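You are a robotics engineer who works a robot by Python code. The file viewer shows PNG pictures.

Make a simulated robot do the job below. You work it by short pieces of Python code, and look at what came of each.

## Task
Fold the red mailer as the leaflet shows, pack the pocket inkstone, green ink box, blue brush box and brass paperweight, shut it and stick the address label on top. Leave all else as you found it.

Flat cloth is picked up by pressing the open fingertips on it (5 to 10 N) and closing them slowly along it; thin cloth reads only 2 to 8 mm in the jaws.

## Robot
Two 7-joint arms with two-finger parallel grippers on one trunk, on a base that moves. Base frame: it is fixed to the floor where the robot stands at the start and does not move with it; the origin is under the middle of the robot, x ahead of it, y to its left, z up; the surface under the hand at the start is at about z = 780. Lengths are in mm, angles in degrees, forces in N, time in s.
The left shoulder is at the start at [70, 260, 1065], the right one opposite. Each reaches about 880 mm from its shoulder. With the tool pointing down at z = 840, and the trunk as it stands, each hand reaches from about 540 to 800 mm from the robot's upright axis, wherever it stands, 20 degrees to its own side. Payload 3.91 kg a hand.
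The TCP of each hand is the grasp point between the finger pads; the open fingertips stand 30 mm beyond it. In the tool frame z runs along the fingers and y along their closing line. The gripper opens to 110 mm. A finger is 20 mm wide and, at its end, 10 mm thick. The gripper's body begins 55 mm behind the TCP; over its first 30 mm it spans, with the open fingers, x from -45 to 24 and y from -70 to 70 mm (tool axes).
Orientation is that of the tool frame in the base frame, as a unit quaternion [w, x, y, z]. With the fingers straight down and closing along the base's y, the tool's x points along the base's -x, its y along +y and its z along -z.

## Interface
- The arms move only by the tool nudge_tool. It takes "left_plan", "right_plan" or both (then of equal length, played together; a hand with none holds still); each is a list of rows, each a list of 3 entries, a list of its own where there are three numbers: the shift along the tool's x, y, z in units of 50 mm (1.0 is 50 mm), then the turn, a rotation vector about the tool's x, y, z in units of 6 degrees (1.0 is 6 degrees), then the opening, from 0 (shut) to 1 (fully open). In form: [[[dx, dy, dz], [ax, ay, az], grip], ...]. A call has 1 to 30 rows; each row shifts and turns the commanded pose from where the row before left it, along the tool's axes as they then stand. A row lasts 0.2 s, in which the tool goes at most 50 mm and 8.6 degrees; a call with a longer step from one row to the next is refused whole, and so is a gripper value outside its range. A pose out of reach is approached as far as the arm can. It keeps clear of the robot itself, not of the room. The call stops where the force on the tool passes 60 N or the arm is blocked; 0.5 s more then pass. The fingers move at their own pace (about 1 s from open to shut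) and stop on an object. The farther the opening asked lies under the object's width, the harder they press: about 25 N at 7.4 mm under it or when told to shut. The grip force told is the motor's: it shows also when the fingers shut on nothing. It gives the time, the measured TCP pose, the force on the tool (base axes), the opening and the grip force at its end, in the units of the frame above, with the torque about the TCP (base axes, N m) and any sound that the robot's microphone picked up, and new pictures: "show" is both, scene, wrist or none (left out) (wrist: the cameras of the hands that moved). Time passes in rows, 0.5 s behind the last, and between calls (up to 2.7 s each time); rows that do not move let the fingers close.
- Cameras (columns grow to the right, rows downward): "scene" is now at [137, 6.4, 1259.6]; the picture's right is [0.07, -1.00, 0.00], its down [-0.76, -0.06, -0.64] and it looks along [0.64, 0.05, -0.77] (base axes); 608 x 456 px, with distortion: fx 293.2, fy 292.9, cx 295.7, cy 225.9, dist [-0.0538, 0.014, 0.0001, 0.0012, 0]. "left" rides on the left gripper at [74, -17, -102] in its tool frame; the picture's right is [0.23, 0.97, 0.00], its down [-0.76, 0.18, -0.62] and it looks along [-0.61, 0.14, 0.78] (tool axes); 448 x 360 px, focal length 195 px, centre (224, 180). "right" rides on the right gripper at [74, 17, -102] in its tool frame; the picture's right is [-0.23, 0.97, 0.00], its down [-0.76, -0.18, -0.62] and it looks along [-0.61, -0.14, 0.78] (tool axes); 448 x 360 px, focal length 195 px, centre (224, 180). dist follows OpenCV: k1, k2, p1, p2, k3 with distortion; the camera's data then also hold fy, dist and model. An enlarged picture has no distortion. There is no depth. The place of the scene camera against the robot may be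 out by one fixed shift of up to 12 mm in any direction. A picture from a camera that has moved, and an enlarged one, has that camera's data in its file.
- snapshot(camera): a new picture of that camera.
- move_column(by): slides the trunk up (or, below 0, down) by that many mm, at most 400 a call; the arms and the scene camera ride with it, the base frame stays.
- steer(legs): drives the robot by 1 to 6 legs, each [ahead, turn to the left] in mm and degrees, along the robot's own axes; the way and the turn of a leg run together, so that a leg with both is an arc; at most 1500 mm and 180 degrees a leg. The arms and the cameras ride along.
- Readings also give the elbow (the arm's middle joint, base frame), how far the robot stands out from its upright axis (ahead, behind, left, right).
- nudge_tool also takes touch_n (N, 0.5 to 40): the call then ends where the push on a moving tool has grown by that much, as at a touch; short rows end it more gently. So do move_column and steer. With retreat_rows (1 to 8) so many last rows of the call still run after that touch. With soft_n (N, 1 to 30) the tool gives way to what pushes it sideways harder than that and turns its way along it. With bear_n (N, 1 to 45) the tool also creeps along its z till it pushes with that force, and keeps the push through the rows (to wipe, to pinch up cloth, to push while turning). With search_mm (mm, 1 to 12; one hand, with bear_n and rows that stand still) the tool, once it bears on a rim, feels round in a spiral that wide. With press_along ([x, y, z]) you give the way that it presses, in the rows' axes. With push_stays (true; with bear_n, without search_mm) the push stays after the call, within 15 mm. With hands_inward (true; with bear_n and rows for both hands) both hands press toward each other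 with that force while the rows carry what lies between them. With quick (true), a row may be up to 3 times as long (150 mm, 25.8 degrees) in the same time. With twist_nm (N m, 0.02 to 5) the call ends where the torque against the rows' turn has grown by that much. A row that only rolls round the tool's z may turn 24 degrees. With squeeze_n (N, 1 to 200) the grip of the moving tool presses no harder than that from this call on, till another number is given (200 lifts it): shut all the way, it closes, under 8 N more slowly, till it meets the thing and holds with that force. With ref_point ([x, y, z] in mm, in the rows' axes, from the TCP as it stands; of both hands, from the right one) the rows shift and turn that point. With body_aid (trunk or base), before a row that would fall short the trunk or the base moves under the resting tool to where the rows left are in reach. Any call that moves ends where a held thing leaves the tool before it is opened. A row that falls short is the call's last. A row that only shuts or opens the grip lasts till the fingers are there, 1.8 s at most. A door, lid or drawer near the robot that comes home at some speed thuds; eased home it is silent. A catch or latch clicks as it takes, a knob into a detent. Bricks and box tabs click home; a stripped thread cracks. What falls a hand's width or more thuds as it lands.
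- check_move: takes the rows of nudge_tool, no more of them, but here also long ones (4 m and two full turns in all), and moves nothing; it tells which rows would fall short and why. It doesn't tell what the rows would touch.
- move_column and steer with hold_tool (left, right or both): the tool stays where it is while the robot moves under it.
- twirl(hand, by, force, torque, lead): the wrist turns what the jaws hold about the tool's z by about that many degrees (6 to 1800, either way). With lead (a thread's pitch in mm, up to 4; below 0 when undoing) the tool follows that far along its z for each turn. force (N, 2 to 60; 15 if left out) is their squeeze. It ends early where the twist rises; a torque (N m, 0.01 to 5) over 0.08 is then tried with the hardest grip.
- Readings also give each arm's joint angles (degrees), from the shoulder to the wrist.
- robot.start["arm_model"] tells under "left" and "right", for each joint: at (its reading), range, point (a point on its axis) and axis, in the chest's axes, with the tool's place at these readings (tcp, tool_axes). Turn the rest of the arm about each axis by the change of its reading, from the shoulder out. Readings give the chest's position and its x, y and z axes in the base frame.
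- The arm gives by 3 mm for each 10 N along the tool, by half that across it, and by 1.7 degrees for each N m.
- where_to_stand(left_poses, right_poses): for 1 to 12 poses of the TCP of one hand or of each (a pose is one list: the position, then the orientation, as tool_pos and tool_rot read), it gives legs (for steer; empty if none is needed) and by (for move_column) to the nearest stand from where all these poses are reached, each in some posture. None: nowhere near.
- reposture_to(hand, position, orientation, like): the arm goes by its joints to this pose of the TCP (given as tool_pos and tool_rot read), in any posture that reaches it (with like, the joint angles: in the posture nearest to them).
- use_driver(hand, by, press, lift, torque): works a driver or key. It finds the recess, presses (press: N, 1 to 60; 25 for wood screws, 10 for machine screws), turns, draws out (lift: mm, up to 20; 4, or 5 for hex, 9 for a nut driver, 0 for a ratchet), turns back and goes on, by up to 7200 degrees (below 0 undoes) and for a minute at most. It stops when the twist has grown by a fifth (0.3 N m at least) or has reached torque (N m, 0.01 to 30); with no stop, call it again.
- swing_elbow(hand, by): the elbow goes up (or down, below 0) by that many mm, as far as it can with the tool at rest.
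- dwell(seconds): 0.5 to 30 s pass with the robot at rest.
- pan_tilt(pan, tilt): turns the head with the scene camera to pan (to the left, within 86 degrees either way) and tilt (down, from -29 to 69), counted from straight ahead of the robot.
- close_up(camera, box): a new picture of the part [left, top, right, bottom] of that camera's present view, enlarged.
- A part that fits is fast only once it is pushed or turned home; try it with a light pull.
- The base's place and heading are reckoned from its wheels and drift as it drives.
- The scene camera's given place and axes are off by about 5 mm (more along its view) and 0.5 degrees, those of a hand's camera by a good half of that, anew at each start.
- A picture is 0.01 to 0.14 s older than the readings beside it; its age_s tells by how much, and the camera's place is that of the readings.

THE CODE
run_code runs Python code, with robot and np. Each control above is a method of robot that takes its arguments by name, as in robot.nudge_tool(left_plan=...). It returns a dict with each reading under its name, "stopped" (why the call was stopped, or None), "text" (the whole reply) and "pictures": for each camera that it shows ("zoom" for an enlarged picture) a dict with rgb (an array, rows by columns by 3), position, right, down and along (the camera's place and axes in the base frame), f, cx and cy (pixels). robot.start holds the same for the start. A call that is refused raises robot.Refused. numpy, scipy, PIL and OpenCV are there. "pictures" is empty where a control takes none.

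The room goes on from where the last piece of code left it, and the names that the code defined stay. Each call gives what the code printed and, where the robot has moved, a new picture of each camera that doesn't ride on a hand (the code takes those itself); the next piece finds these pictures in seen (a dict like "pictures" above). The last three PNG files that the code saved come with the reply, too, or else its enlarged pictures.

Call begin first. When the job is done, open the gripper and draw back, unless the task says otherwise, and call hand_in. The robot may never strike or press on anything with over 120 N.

Request:
begin()

```text
The code runs in /workdir/runs/start0.
t: 0.0
left_tool_pos: [536.2, 338.2, 1058.8]
left_tool_rot: [0.0, -0.001, 1.0, 0.0]
left_wrist_force: [-0.3, 0.5, 1.0]
left_moment: [-0.02, 0.0, 0.0]
left_finger_gap: 109.9
left_gripper_force: 0.1
left_joint angles: [139.0, 30.7, -129.3, 87.1, -83.6, 40.9, 134.1]
left_elbow: [308.4, 437.3, 1305.1]
right_tool_pos: [383.3, -50.4, 1080.4]
right_tool_rot: [0.0, 0.0, 1.0, -0.001]
right_wrist_force: [0.0, 0.3, 0.5]
right_moment: [-0.03, 0.02, 0.01]
right_finger_gap: 109.9
right_gripper_force: 0.1
right_joint angles: [133.1, 10.2, -87.2, 109.9, -83.6, 43.3, -166.8]
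right_elbow: [346.5, -296.3, 1324.9]
trunk travel left (down, up): [-575.0, 365.0]
robot x, y, heading: [2.6, 2.2, 0.2]
stands out: [590.0, 284.0, 517.0, 356.0]
chest position: [0.6, 0.5, 1065.1]
chest axes: [[1.0, 0.0, -0.0002], [0.0, 1.0, -0.0001], [0.0002, 0.0001, 1.0]]
head pan, tilt: [4.2, 50.0]
at 0 s; pictures: scene
```

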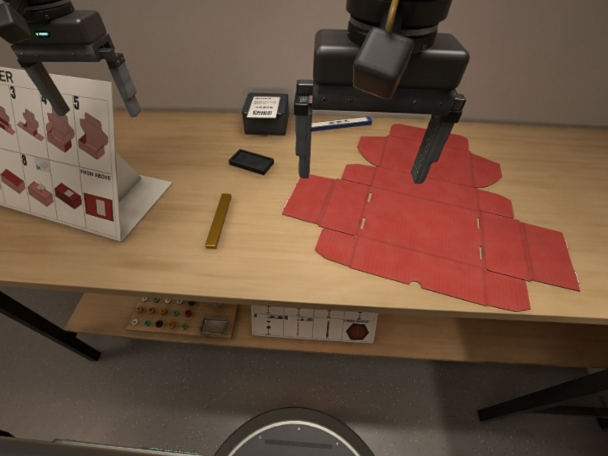

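```python
print(robot.start.keys())
print(robot.start['arm_model'])
r=robot.pan_tilt(pan=40,tilt=38)
print(r['text'])
print({k:v for k,v in r['pictures']['scene'].items() if k!='rgb'})
```

```text
dict_keys(['stopped', 'text', 't', 'left_tool_pos', 'left_tool_rot', 'left_wrist_force', 'left_moment', 'left_finger_gap', 'left_gripper_force', 'left_joint angles', 'left_elbow', 'right_tool_pos', 'right_tool_rot', 'right_wrist_force', 'right_moment', 'right_finger_gap', 'right_gripper_force', 'right_joint angles', 'right_elbow', 'trunk travel left (down, up)', 'robot x, y, heading', 'stands out', 'chest position', 'chest axes', 'head pan, tilt', 'pictures', 'arm_model'])
{'left': {'at': [138.98, 30.69, -129.26, 87.08, -83.65, 40.86, 134.07], 'range': [[-66.0, 170.0], [-23.0, 147.0], [-147.0, 147.0], [2.0, 144.0], [-84.0, 84.0], [-115.0, 115.0], [-172.0, 172.0]], 'point': [[69.8, 187.7, 0.1], [69.8, 260.0, 0.1], [133.9, 318.0, 73.8], [306.2, 432.5, 242.1], [500.0, 301.1, 242.9], [535.2, 337.5, 184.2], [535.2, 337.5, 129.2]], 'axis': [[0.0, -1.0, -0.0001], [-0.7546, -0.0001, 0.6561], [-0.5643, -0.5103, -0.649], [0.3723, 0.5443, -0.7517], [-0.526, -0.5436, -0.6541], [-0.7188, 0.6952, 0.0002], [0.0003, -0.0001, 1.0]], 'slides': [False, False, False, False, False, False, False], 'tcp': [535.2, 337.5, -5.8], 'tool_axes': [[-1.0, -0.0005, 0.0003], [-0.0005, 1.0, 0.0001], [-0.0003, 0.0001, -1.0]]}, 'right': {'at': [133.06, 10.25, -87.15, 109.85, -83.65, 43.27, -166.77], 'range': [[-66.0, 170.0], [-23.0, 147.0], [-147.0, 147.0], [2.0, 144.0], [-84.0, 84.0], [-115.0, 115.0], [-172.0, 172.0]], 'point': [[69.8, -187.9, 0.1], [69.8, -260.3, 0.1], [151.4, -280.5, 76.3], [344.8, -297.1, 259.2], [331.1, -63.4, 261.9], [382.8, -51.2, 205.5], [382.8, -51.2, 150.5]], 'axis': [[0.0, -1.0, -0.0001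], [0.6829, 0.0001, -0.7305], [0.7189, -0.178, 0.672], [-0.6885, -0.0489, 0.7236], [0.7087, 0.1664, 0.6856], [-0.2292, 0.9734, 0.0007], [0.0, 0.0007, -1.0]], 'slides': [False, False, False, False, False, False, False], 'tcp': [382.8, -51.1, 15.5], 'tool_axes': [[-1.0, -0.0003, 0.0], [-0.0003, 1.0, 0.0007], [0.0, 0.0007, -1.0]]}}
t: 1.4
left_tool_pos: [536.2, 338.2, 1058.8]
left_tool_rot: [0.0, -0.001, 1.0, 0.0]
left_wrist_force: [-0.4, 0.3, -0.5]
left_moment: [-0.01, -0.02, -0.01]
left_finger_gap: 109.9
left_gripper_force: 0.1
left_joint angles: [139.0, 30.7, -129.3, 87.1, -83.6, 40.9, 134.1]
left_elbow: [308.4, 437.3, 1305.1]
right_tool_pos: [383.3, -50.4, 1080.4]
right_tool_rot: [0.0, 0.0, 1.0, -0.001]
right_wrist_force: [-0.6, -0.2, 0.2]
right_moment: [-0.03, 0.02, -0.02]
right_finger_gap: 109.9
right_gripper_force: 0.0
right_joint angles: [133.1, 10.2, -87.2, 109.9, -83.6, 43.3, -166.8]
right_elbow: [346.5, -296.3, 1324.9]
trunk travel left (down, up): [-575.0, 365.0]
robot x, y, heading: [2.6, 2.2, 0.2]
stands out: [590.0, 284.0, 517.0, 356.0]
chest position: [0.6, 0.5, 1065.1]
chest axes: [[1.0, 0.0, -0.0002], [0.0, 1.0, -0.0001], [0.0002, 0.0001, 1.0]]
head pan, tilt: [40.0, 38.1]
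{'position': array([ 125.6,   63.5, 1278.9]), 'right': array([ 0.6432, -0.7657,  0.    ]), 'down': array([-0.4725, -0.3969, -0.7869]), 'along': array([ 0.6026,  0.5062, -0.617 ]), 'f': 293.2, 'cx': 295.7, 'cy': 225.9, 'fy': 292.9, 'dist': array([-0.0538,  0.014 ,  0.0001,  0.0012,  0.    ]), 'model': 'radial', 'age_s': 0.026}
at 1 s; pictures: scene
```

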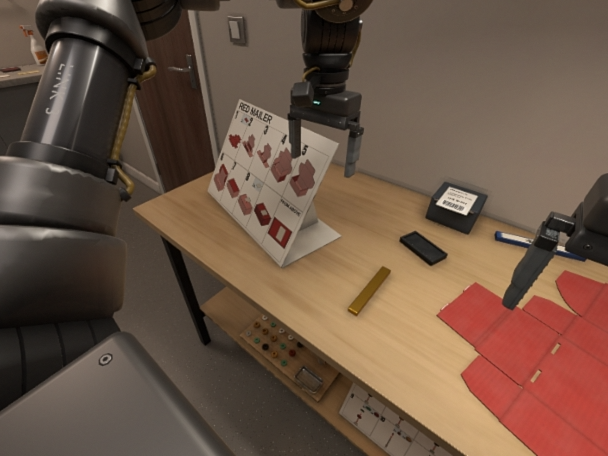

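```python
from PIL import Image
import cv2
def save(p,name,scale=1):
    im=Image.fromarray(p['rgb'] if isinstance(p,dict) else p)
    if scale!=1: im=im.resize((int(im.width*scale),int(im.height*scale)),Image.LANCZOS)
    im.save(name)
z=robot.close_up(camera='scene',box=[195,90,355,270])
print(z['pictures']['zoom']['rgb'].shape, {k:v for k,v in z['pictures']['zoom'].items() if k!='rgb'})
save(z['pictures']['zoom'],'a.png')
l=robot.snapshot(camera='left'); save(l['pictures']['left'],'b.png',2)
l=robot.snapshot(camera='right'); save(l['pictures']['right'],'c.png',2)
```

```text
(454, 608, 3) {'position': array([ 125.6,   63.5, 1278.9]), 'right': array([ 0.6432, -0.7657,  0.    ]), 'down': array([-0.4725, -0.3969, -0.7869]), 'along': array([ 0.6026,  0.5062, -0.617 ]), 'f': 728.0, 'cx': 356.9, 'cy': 343.7, 'age_s': 0.026}
at 1 s; pictures: a.png, b.png, c.png
```

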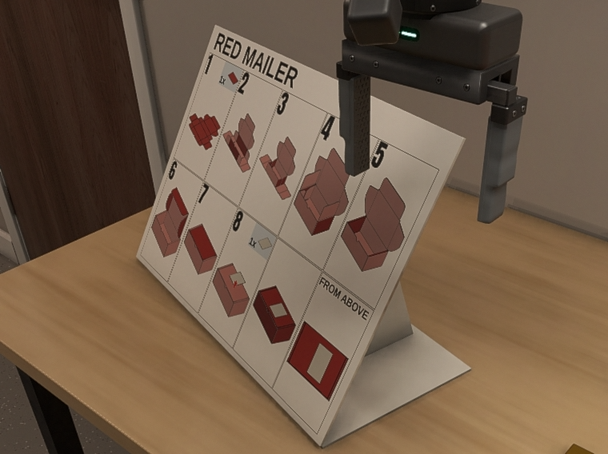

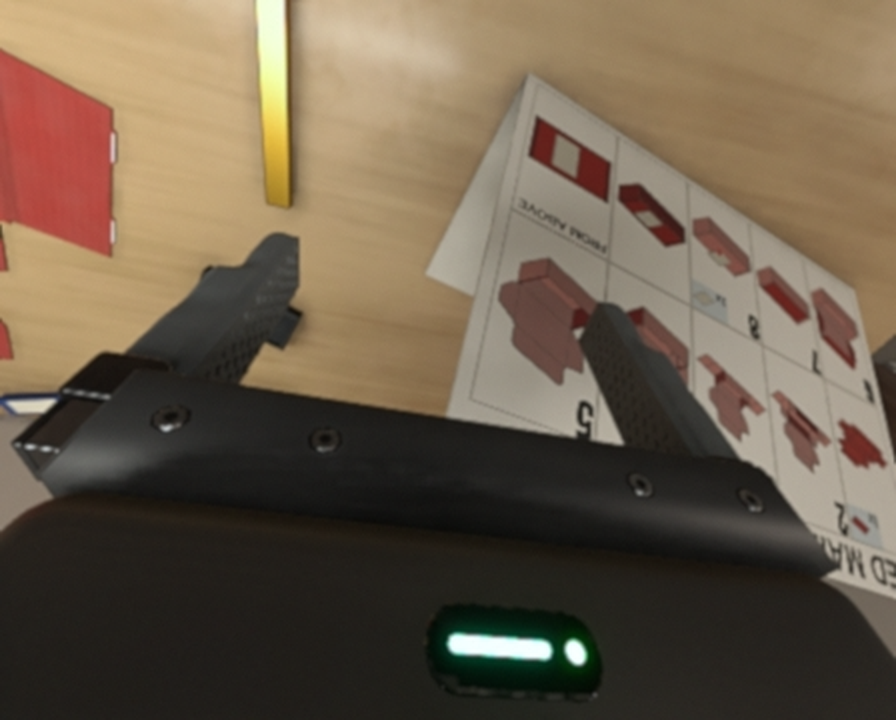

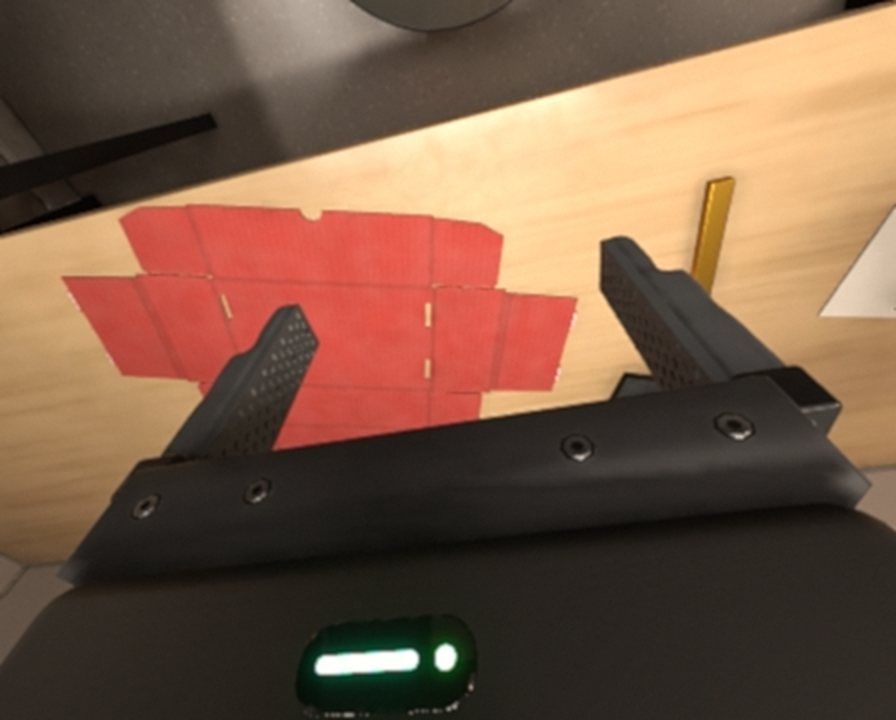

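```python
def zoom(cam,box,name=None,scale=1):
    z=robot.close_up(camera=cam,box=list(box))['pictures']['zoom']
    if name: save(z,name,scale)
    return z
zoom('scene',[215,108,295,188],'a.png',1.7)
zoom('scene',[255,135,335,215],'b.png',1.7)
zoom('scene',[205,160,305,250],'c.png',1.7)
```

```text
at 1 s; pictures: a.png, b.png, c.png
```

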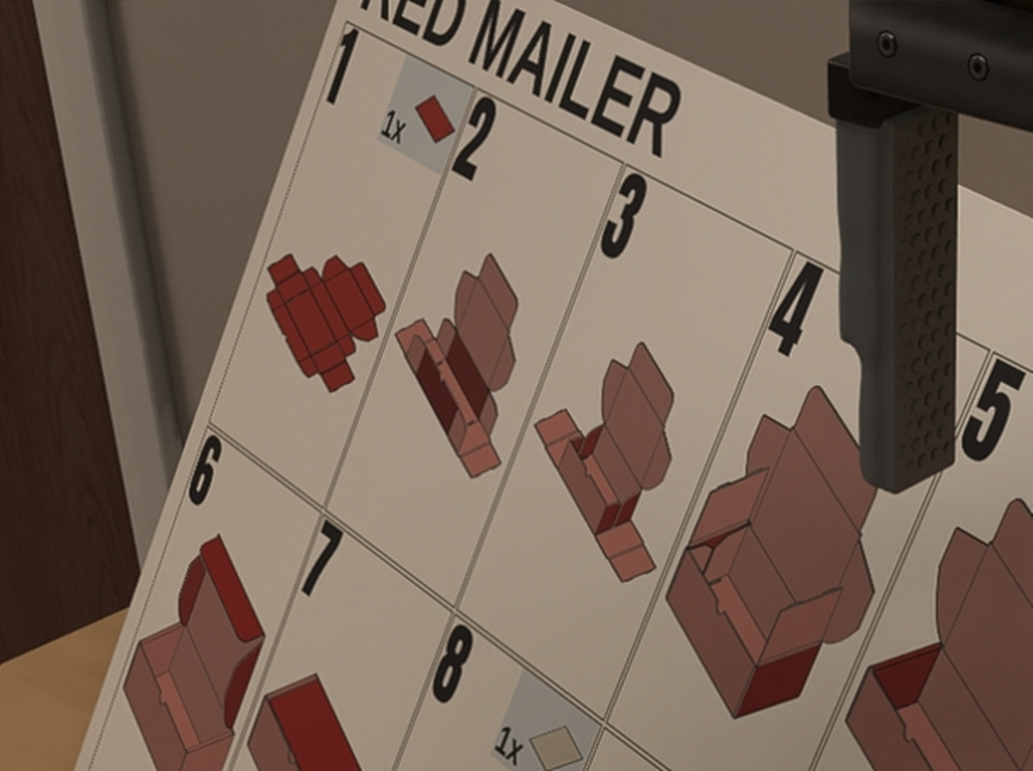

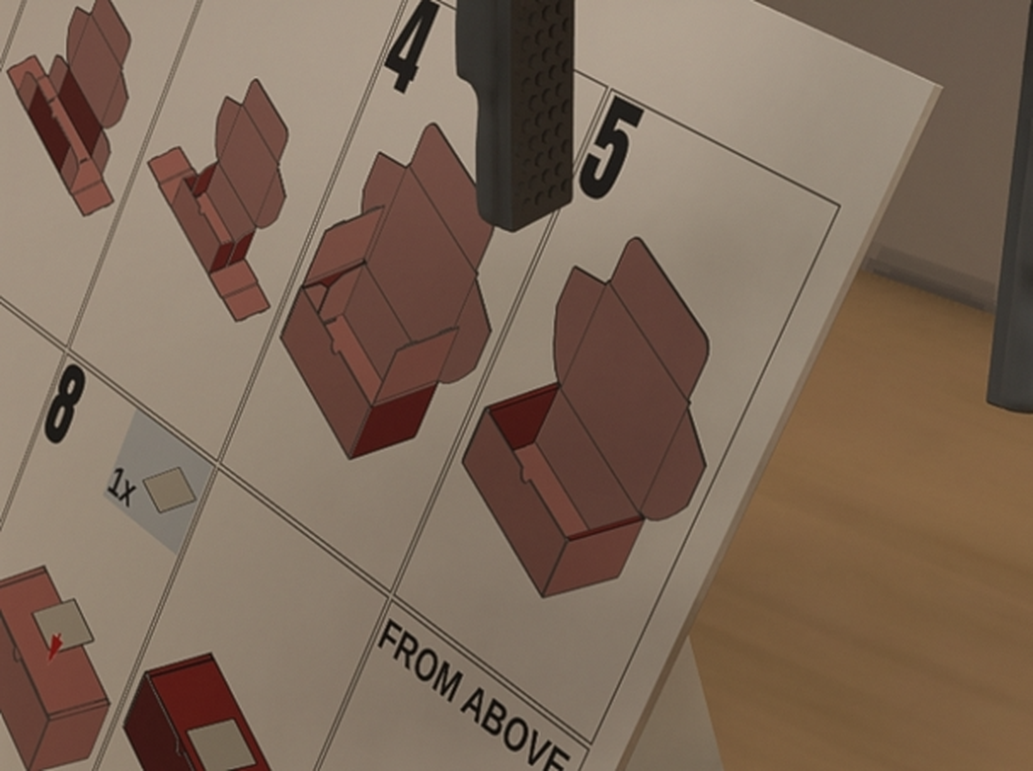

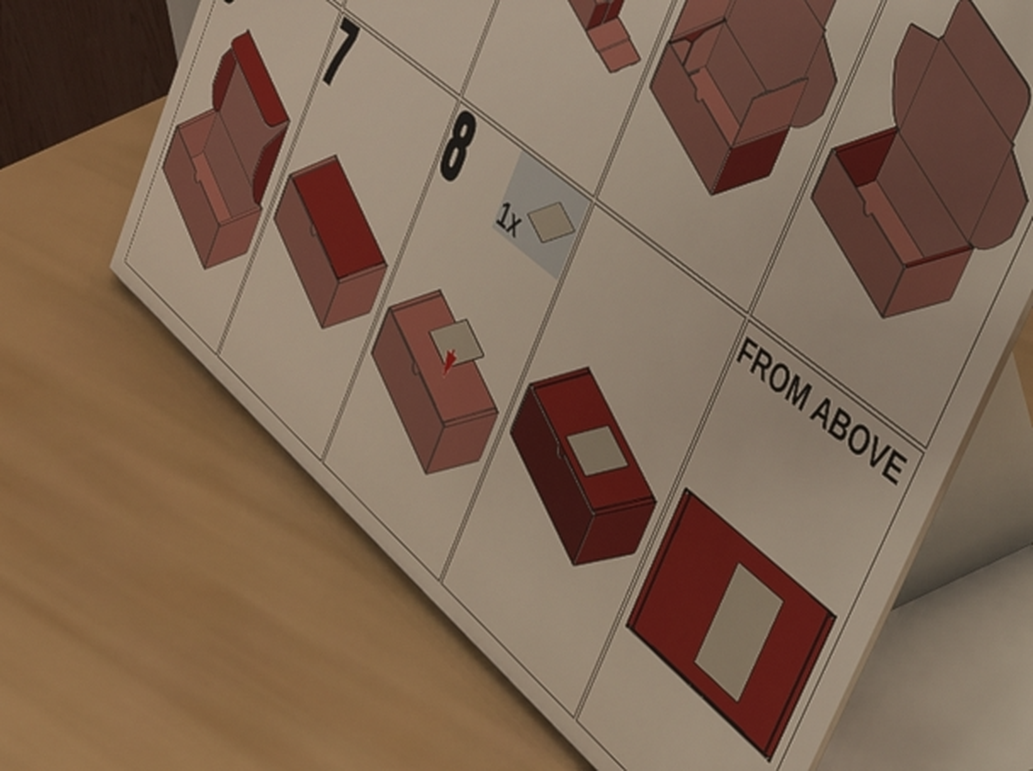

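```python
r=robot.pan_tilt(pan=-35,tilt=42)
save(r['pictures']['scene'],'a.png',1.5)
r=robot.pan_tilt(pan=0,tilt=45)
save(r['pictures']['scene'],'b.png',1.5)
zoom('scene',[190,100,400,260],'c.png',1.7)
```

```text
at 5 s; pictures: scene, a.png, b.png, c.png
```

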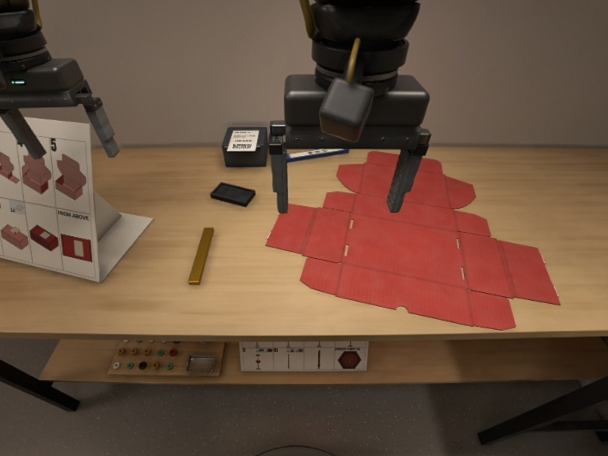

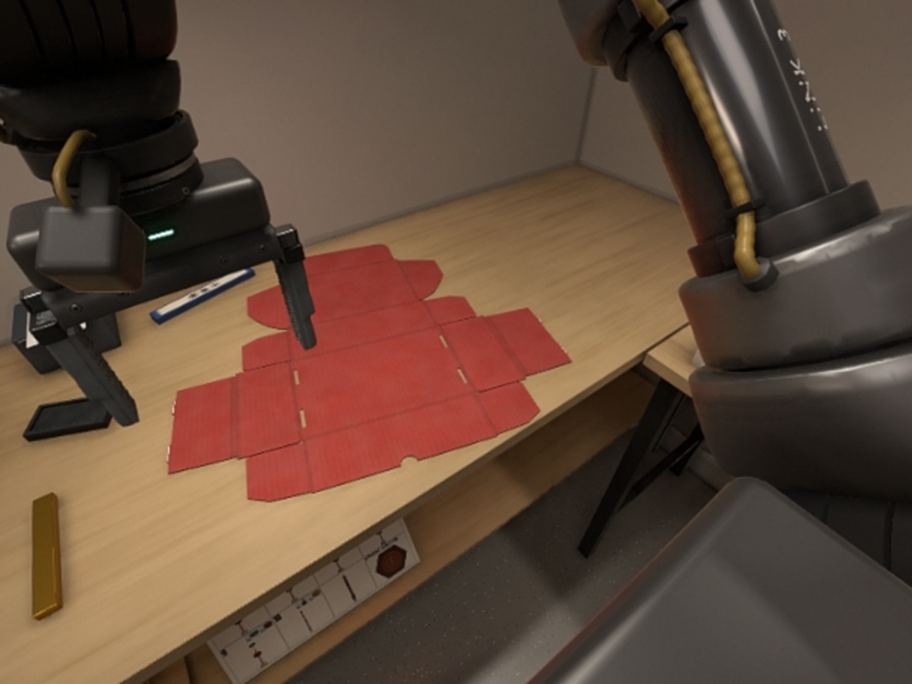

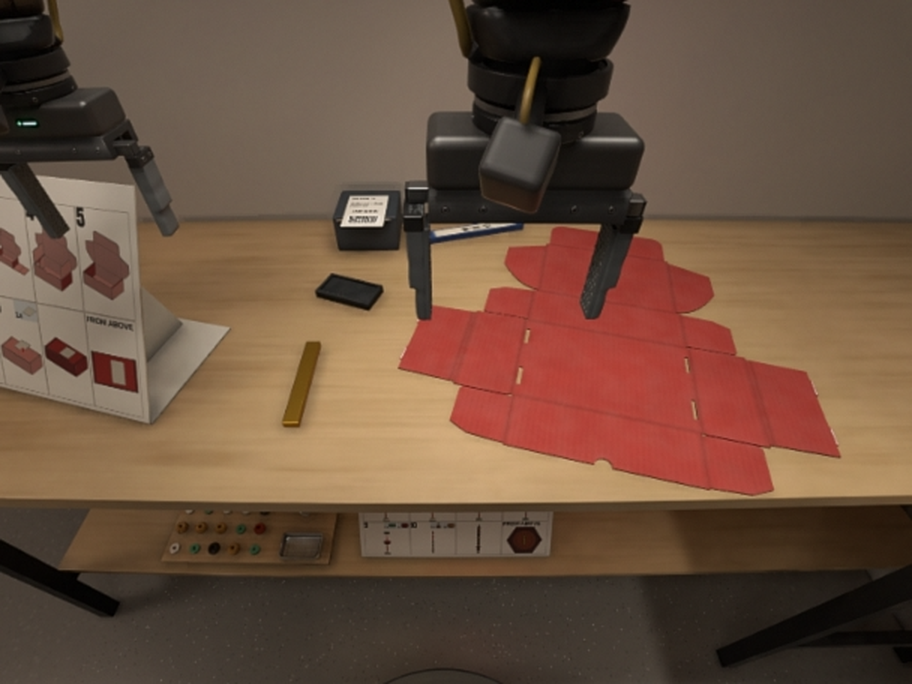

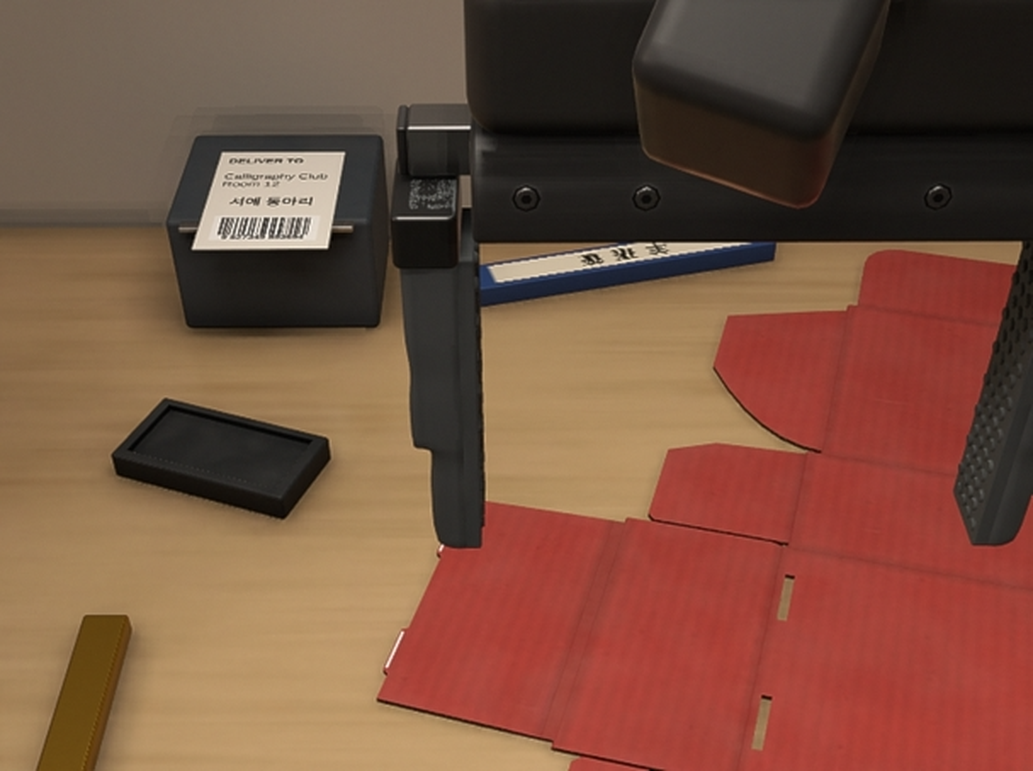

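```python
from scipy.spatial.transform import Rotation as Rot, Slerp
import time
S={}
def upd(r):
    for k,v in r.items():
        if k not in('pictures','text'): S[k]=v
    return r
upd(robot.start); upd(r)
def q2R(q): return Rot.from_quat([q[1],q[2],q[3],q[0]]).as_matrix()
def R2q(R):
    q=Rot.from_matrix(R).as_quat(); return [float(q[3]),float(q[0]),float(q[1]),float(q[2])]
def pose(h): return np.array(S[h+'_tool_pos'],float), q2R(S[h+'_tool_rot'])
GR={'left':1.0,'right':1.0}
def unit(v): v=np.array(v,float); return v/np.linalg.norm(v)
def Rzy(z,y):
    z=unit(z); y=np.array(y,float); y=unit(y-z*(y@z)); return np.column_stack([np.cross(y,z),y,z])
def Rzx(z,x):
    z=unit(z); x=np.array(x,float); x=unit(x-z*(x@z)); return np.column_stack([x,np.cross(z,x),z])
def rot(ax,deg): return Rot.from_rotvec(unit(ax)*np.radians(deg)).as_matrix()
RD=np.diag([-1.,1,-1])
def down(yaw=0): return rot([0,0,1],yaw)@RD
def nsteps(p0,R0,p1,R1,step,astep):
    a=np.degrees(np.linalg.norm(Rot.from_matrix(R0.T@R1).as_rotvec()))
    return max(1,int(np.ceil(np.linalg.norm(p1-p0)/step-1e-6)),int(np.ceil(a/astep-1e-6)))
def interp(p0,R0,p1,R1,n):
    rv=Rot.from_matrix(R0.T@R1).as_rotvec()
    return [(p0+(p1-p0)*i/n, R0@Rot.from_rotvec(rv*i/n).as_matrix()) for i in range(1,n+1)]
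def torows(p,R,seq):
    rows=[]
    for p1,R1,g in seq:
        d=R.T@(p1-p)/50; a=np.degrees(Rot.from_matrix(R.T@R1).as_rotvec())/6
        rows.append([[float(x) for x in d],[float(x) for x in a],float(g)]); p,R=p1,R1
    return rows
def norm_wp(w,p,R,g):
    if isinstance(w,np.ndarray) or (isinstance(w,list)): w=(w,)
    w=list(w)+[None]*3
    return (p if w[0] is None else np.array(w[0],float)),(R if w[1] is None else w[1]),(g if w[2] is None else w[2])
def mkseq(h,wps,step,astep):
    p,R=pose(h); g=GR[h]; seq=[]
    for w in wps:
        p1,R1,g=norm_wp(w,p,R,g)
        n=nsteps(p,R,p1,R1,step,astep)
        seq+=[(a,b,g) for a,b in interp(p,R,p1,R1,n)]; p,R=p1,R1
    return seq
def brief(r,hands=('left','right')):
    s='t=%.0f stop=%s'%(r.get('t',0),r.get('stopped'))
    for h in hands:
        p,R=pose(h)
        s+='\n %s p=%s z=%s y=%s F=%s gap=%.1f gf=%.0f J=%s'%(h,np.round(p,1),np.round(R[:,2],2),np.round(R[:,1],2),S[h+'_wrist_force'],S[h+'_finger_gap'],S[h+'_gripper_force'],np.round(S[h+'_joint angles']).astype(int))
    known=('t:','left_','right_','trunk travel','robot x','stands out','chest ','head pan')
    ex=[l for l in r['text'].split('\n') if not l.startswith(known)]
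    if ex: s+='\n  '+' | '.join(ex)
    print(s)
def go(h,*wps,step=45,astep=8,quiet=False,**kw):
    seq=mkseq(h,wps,step,astep); p,R=pose(h)
    rows=torows(p,R,seq)
    for i in range(0,len(rows),30):
        r=upd(robot.nudge_tool(**{h+'_plan':rows[i:i+30]},**kw))
        GR[h]=rows[i:i+30][-1][2]
        if r['stopped']: break
    if not quiet or r['stopped']: brief(r,(h,))
    return r
def chk(h,*wps,step=45,astep=8):
    p,R=pose(h); seq=mkseq(h,wps,step,astep)
    if len(seq)>30: seq=mkseq(h,wps,step*3,astep*3)
    r=robot.check_move(**{h+'_plan':torows(p,R,seq)}); print(r['text']); return r
def go2(wl,wr,step=45,astep=8,quiet=False,**kw):
    st={h:pose(h)+(GR[h],) for h in('left','right')}; seqs={'left':[],'right':[]}
    for a,b in zip(wl,wr):
        t={'left':norm_wp(a,*st['left']),'right':norm_wp(b,*st['right'])}
        n=max(nsteps(st[h][0],st[h][1],t[h][0],t[h][1],step,astep) for h in t)
        for h in t:
            seqs[h]+=[(x,y,t[h][2]) for x,y in interp(st[h][0],st[h][1],t[h][0],t[h][1],n)]; st[h]=t[h]
    rows={h:torows(*pose(h),seqs[h]) for h in seqs}
    for i in range(0,len(rows['left']),30):
        r=upd(robot.nudge_tool(left_plan=rows['left'][i:i+30],right_plan=rows['right'][i:i+30],**kw))
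        for h in rows: GR[h]=rows[h][i:i+30][-1][2]
        if r['stopped']: break
    if not quiet or r['stopped']: brief(r)
    return r
def grip(h,g,n=1,**kw):
    r=upd(robot.nudge_tool(**{h+'_plan':[[[0,0,0],[0,0,0],float(g)]]*n},**kw)); GR[h]=g; brief(r,(h,)); return r
def snap(cam,name=None,scale=2):
    p=robot.snapshot(camera=cam)['pictures'][cam]
    if name: save(p,name,scale)
    return p
def ray(c,u,v):
    x=(u-c['cx'])/c['f']; y=(v-c['cy'])/c.get('fy',c['f'])
    if 'dist' in c and c['dist'] is not None:
        K=np.array([[c['f'],0,c['cx']],[0,c.get('fy',c['f']),c['cy']],[0,0,1]])
        x,y=cv2.undistortPoints(np.array([[[u,v]]],float),K,np.array(c['dist'],float))[0,0]
    return unit(np.array(c['right'])*x+np.array(c['down'])*y+np.array(c['along']))
def onz(c,u,v,z,s=1):
    d=ray(c,(u+.5)/s-.5,(v+.5)/s-.5); o=np.array(c['position'],float); return o+d*(z-o[2])/d[2]
def proj(c,P):
    P=np.atleast_2d(np.array(P,float))-np.array(c['position'])
    X=P@np.array(c['right']);Y=P@np.array(c['down']);Z=P@np.array(c['along'])
    x=X/Z;y=Y/Z
    if 'dist' in c and c['dist'] is not None:
        k1,k2,p1,p2,k3=c['dist'];r2=x*x+y*y;f=1+k1*r2+k2*r2**2+k3*r2**3
        x,y=x*f+2*p1*x*y+p2*(r2+2*x*x),y*f+p1*(r2+2*y*y)+2*p2*x*y
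    return np.column_stack([x*c['f']+c['cx'],y*c.get('fy',c['f'])+c['cy']])
def tri(obs):
    A=np.zeros((3,3));b=np.zeros(3)
    for c,u,v in obs:
        d=ray(c,u,v);M=np.eye(3)-np.outer(d,d);A+=M;b+=M@np.array(c['position'])
    return np.linalg.solve(A,b)
np.set_printoptions(suppress=True,precision=2,linewidth=160)
go('right',([430,-400,1080],down(0)))
c=snap('scene','a.png',1.7)
```

```text
t=6 stop=None
 right p=[ 398.7 -187.4 1081.3] z=[ 0. -0. -1.] y=[ 0.  1. -0.] F=[0.0, -0.5, -0.3] gap=109.9 gf=0 J=[ 167   14 -146  121  -30   51 -173]
  right hand out of reach, approached as far as the arm can: row 4 (row 4: joint 3, 7 at its end (1 is at the shoulder); short by 40.0 mm and 0.0 degrees) | right joints allow a turn about the tool's z of: [350.0, 0.0]
at 6 s; pictures: scene, a.png
```

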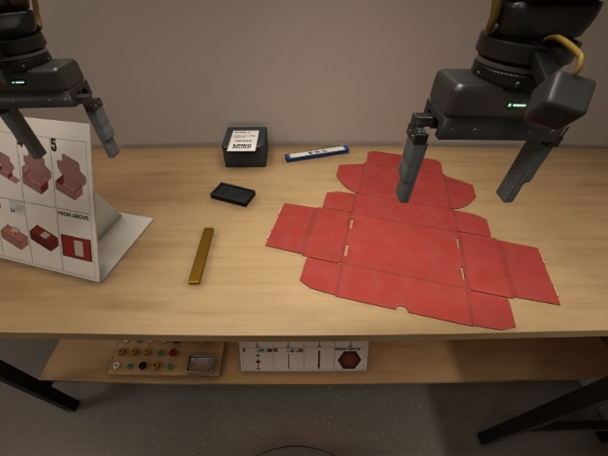

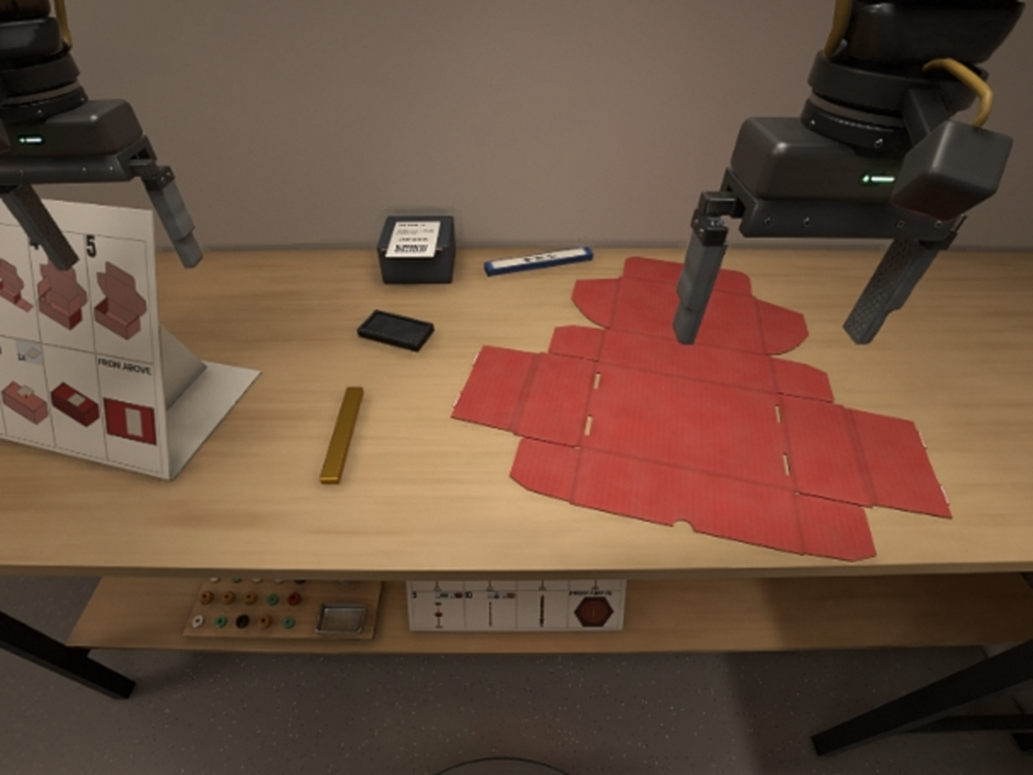

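```python
c0=seen['scene']
ims=[]
for pan,tilt in [(80,20),(35,25),(-45,25),(-85,30)]:
    r=upd(robot.pan_tilt(pan=pan,tilt=tilt)); ims.append(r['pictures']['scene']['rgb'])
save(np.vstack([np.hstack(ims[:2]),np.hstack(ims[2:])]),'a.png')
r=upd(robot.pan_tilt(pan=0,tilt=45))
zoom('scene',[30,300,400,420],'b.png',1.7)
for n,(u,v) in dict(tl=(0,338),tr=(600,335),back=(200,146),back2=(550,148),leaf1=(99,281),leaf2=(153,218),brass1=(194,283),brass2=(209,228),ink=(233,196),blue1=(286,161),blue2=(348,152),disp1=(225,167),disp2=(266,167)).items():
    print(n,onz(c0,u,v,780))
```

```text
tl [350.   522.89 780.  ]
tr [ 357.94 -538.    780.  ]
back [1002.93  316.37  780.  ]
back2 [1004.98 -855.02  780.  ]
leaf1 [472.28 399.35 780.  ]
leaf2 [657.96 351.45 780.  ]
brass1 [470.04 202.74 780.  ]
brass2 [623.71 204.83 780.  ]
ink [742.4  166.32 780.  ]
blue1 [910.56  30.88 780.  ]
blue2 [ 963.72 -164.42  780.  ]
disp1 [878.79 211.5  780.  ]
disp2 [878.12  89.3  780.  ]
at 15 s; pictures: scene, a.png, b.png
```

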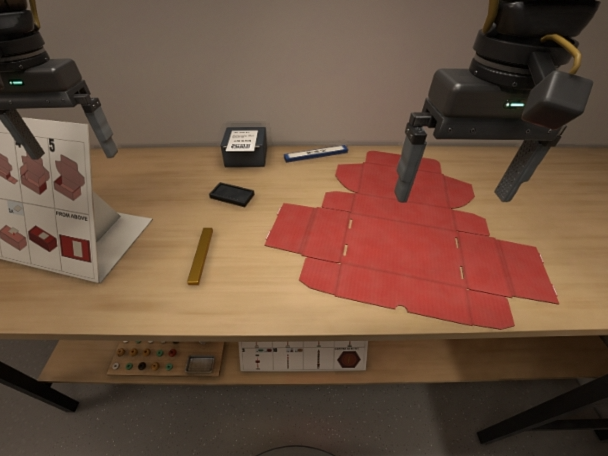

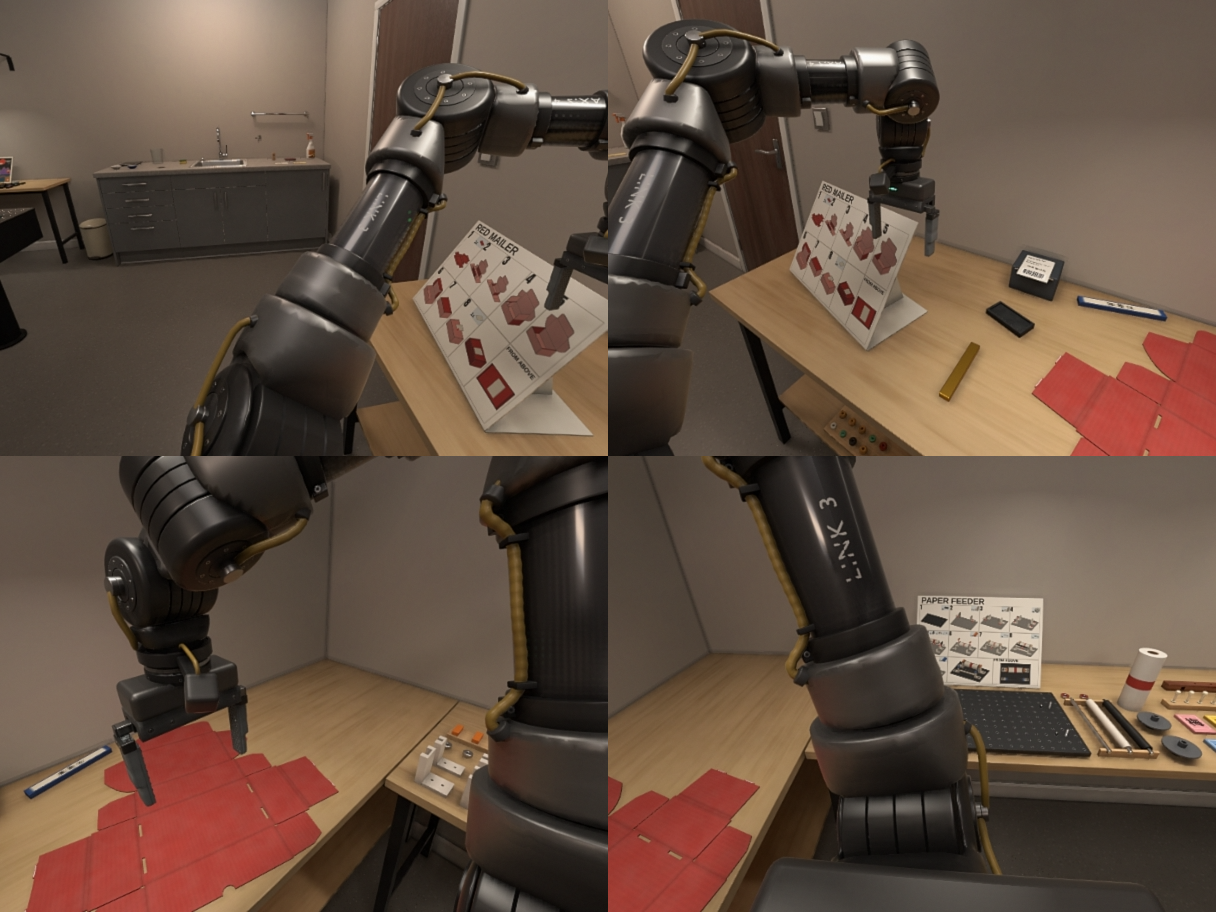

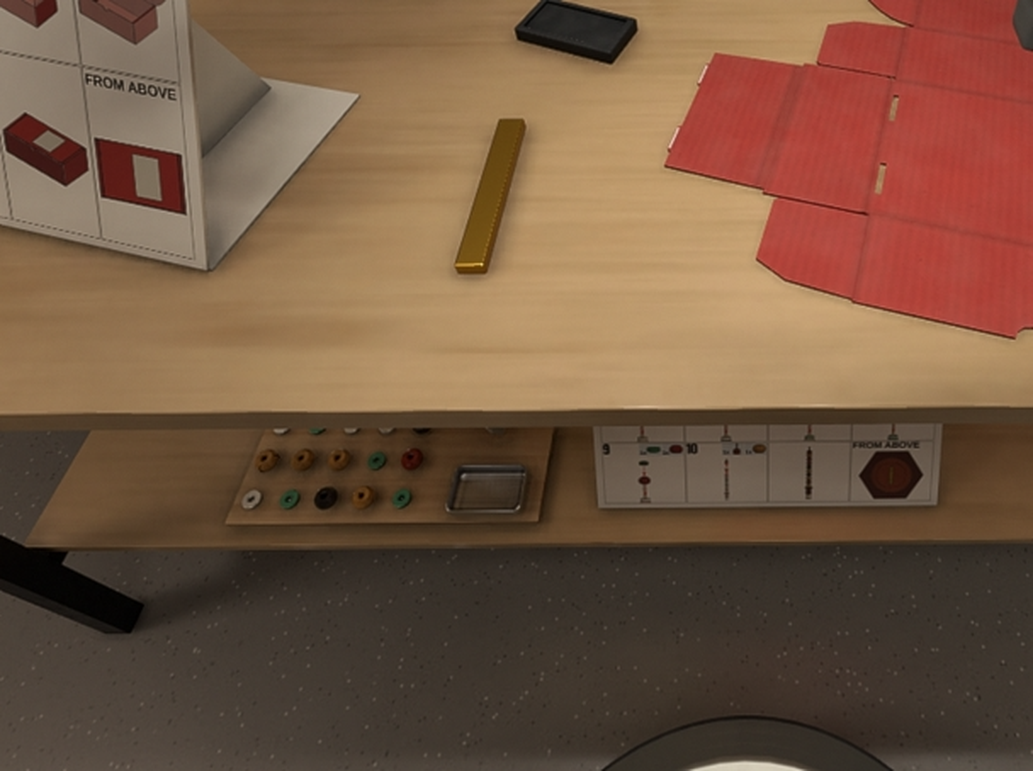

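```python
r=upd(robot.move_column(by=200)); brief(r)
go('left',([680,380,1250],down(30)))
cl=snap('left','a.png',2)
r=upd(robot.pan_tilt(pan=30,tilt=50))
```

```text
t=18 stop=None
 left p=[ 534.1  337.8 1258.7] z=[-0. -0. -1.] y=[-0.  1.  0.] F=[-0.1, 0.2, -1.0] gap=109.9 gf=0 J=[ 139   31 -129   87  -84   41  134]
 right p=[ 400.  -184.9 1280.6] z=[-0. -0. -1.] y=[-0.  1. -0.] F=[-0.6, 0.4, 0.1] gap=109.9 gf=0 J=[ 167   13 -147  121  -30   51 -173]
t=20 stop=None
 left p=[ 628.8  364.1 1252.7] z=[ 0.01  0.   -1.  ] y=[-0.33  0.94  0.  ] F=[0.4, -0.5, 0.5] gap=109.9 gf=0 J=[ 129   15 -148   52  -82   56  130]
  left hand out of reach, approached as far as the arm can: row 3 (row 3: joint 3, 5 at its end (1 is at the shoulder); short by 18.0 mm and 3.0 degrees) | left joints allow a turn about the tool's z of: [300.0, -40.0]
at 21 s; pictures: scene, a.png
```

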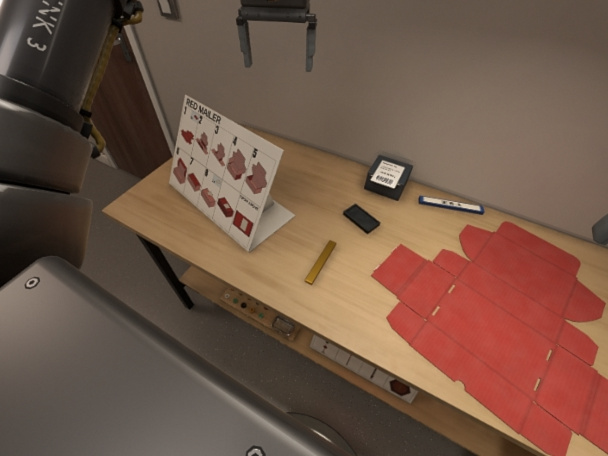

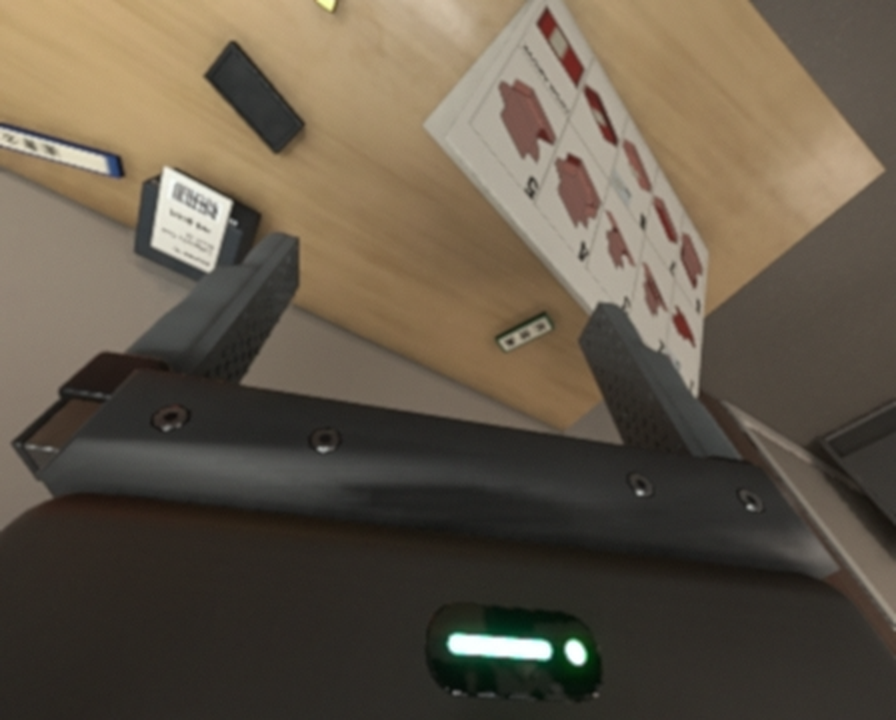

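```python
print(onz(cl,525,333,795,2), onz(cl,500,345,795,2), onz(cl,552,320,795,2))
print('table corner',onz(cl,565,428,780,2),onz(cl,884,170,780,2))
print('leaflet top',ray(cl,428/2,125/2))
zoom('left',[230,135,300,195],'a.png',1.2)
r=upd(robot.pan_tilt(pan=-20,tilt=55))
c1=r['pictures']['scene']
def ortho(c,xr,yr,z,res=1.0,name=None,grid=50):
    xs=np.arange(xr[1],xr[0],-res); ys=np.arange(yr[1],yr[0],-res)
    Y,X=np.meshgrid(ys,xs)
    uv=proj(c,np.column_stack([X.ravel(),Y.ravel(),np.full(X.size,z)])).astype(np.float32)
    im=cv2.remap(c['rgb'],uv[:,0].reshape(X.shape),uv[:,1].reshape(X.shape),cv2.INTER_CUBIC)
    im=np.ascontiguousarray(im)
    if grid:
        for x in range(int(np.ceil(xr[0]/grid)*grid),int(xr[1])+1,grid):
            v=int(round((xr[1]-x)/res)); cv2.line(im,(0,v),(10,v),(0,255,255),1); cv2.putText(im,str(x),(12,v+4),0,0.4,(0,255,255),1)
            for y in range(int(np.ceil(yr[0]/grid)*grid),int(yr[1])+1,grid):
                u=int(round((yr[1]-y)/res)); cv2.drawMarker(im,(u,v),(0,255,255),cv2.MARKER_CROSS,5,1)
        for y in range(int(np.ceil(yr[0]/grid)*grid),int(yr[1])+1,grid):
            u=int(round((yr[1]-y)/res)); cv2.putText(im,str(y),(u-14,12),0,0.4,(0,255,255),1)
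    if name: save(im,name)
    return im
ortho(c1,(330,1020),(-600,150),782,0.7,'b.png');
```

```text
[823.85 643.55 795.  ] [868.04 622.36 795.  ] [778.35 665.29 795.  ]
table corner [982.75 888.69 780.  ] [361.34 892.89 780.  ]
leaflet top [ 0.14  0.04 -0.99]
at 23 s; pictures: scene, a.png, b.png
```

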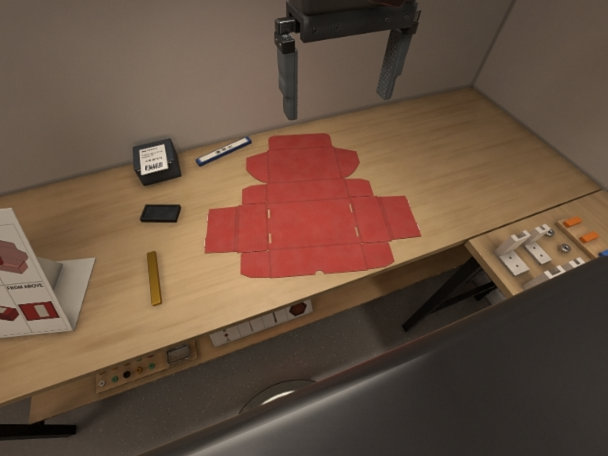

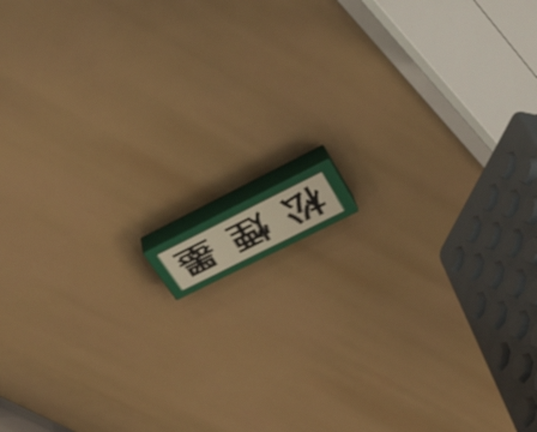

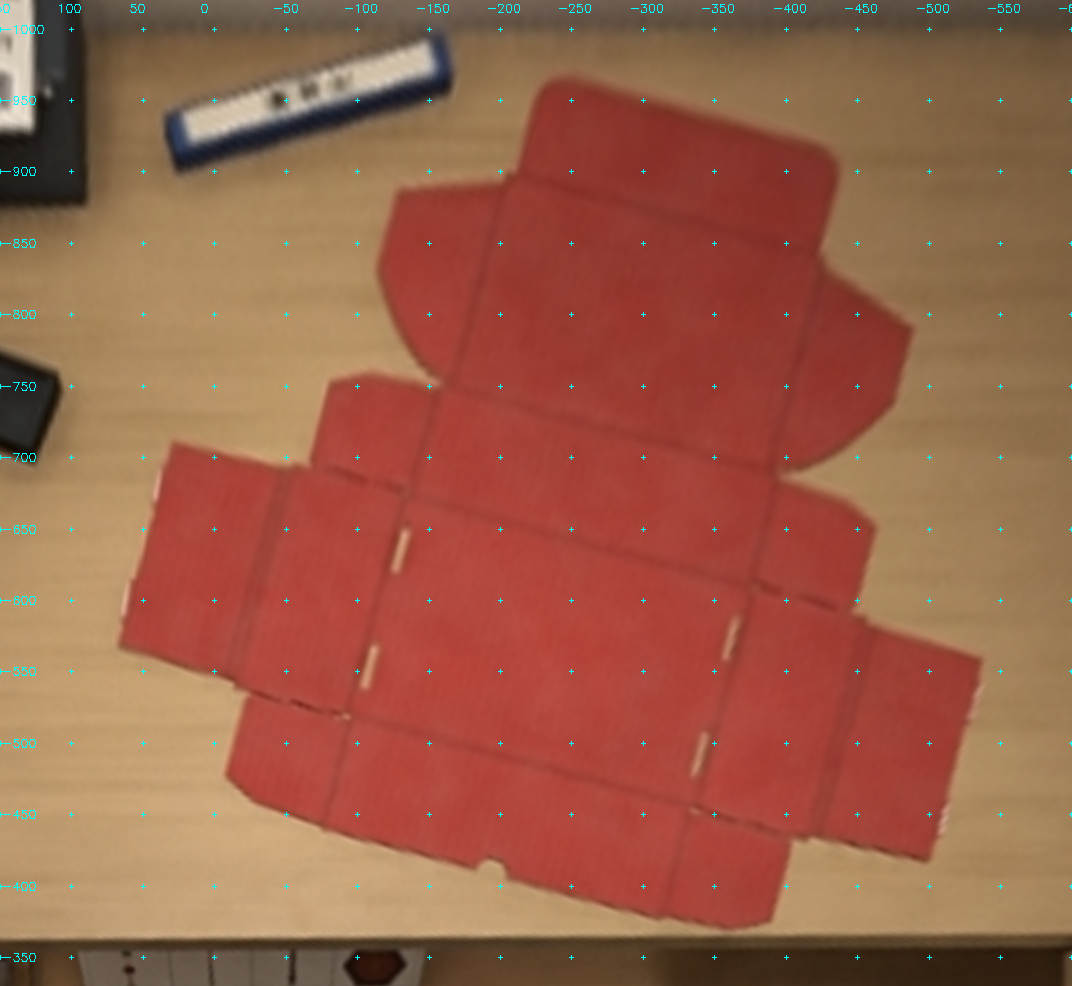

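```python
r=upd(robot.move_column(by=-200))
r=upd(robot.pan_tilt(pan=-20,tilt=45))
c2=r['pictures']['scene']
print(proj(c2,[[640,50,782],[400,-380,782],[480,-520,782],[440,-60,782]]))
def zoomat(cam,c,P,w,name=None,scale=1.6):
    u,v=proj(c,P)[0]; h=w*0.75
    W,H=(608,456) if cam=='scene' else (448,360)
    u=min(max(u,w/2),W-w/2); v=min(max(v,h/2),H-h/2)
    return zoom(cam,[int(u-w/2),int(v-h/2),int(u+w/2),int(v+h/2)],name,scale)
za=zoomat('scene',c2,[580,-30,782],130,'a.png')
zb=zoomat('scene',c2,[460,-410,782],140,'b.png')
zc=zoomat('scene',c2,[440,-150,782],140,'c.png')
```

```text
[[185.48 238.4 ]
 [409.91 266.08]
 [438.92 224.3 ]
 [254.69 296.97]]
at 27 s; pictures: scene, a.png, b.png, c.png
```

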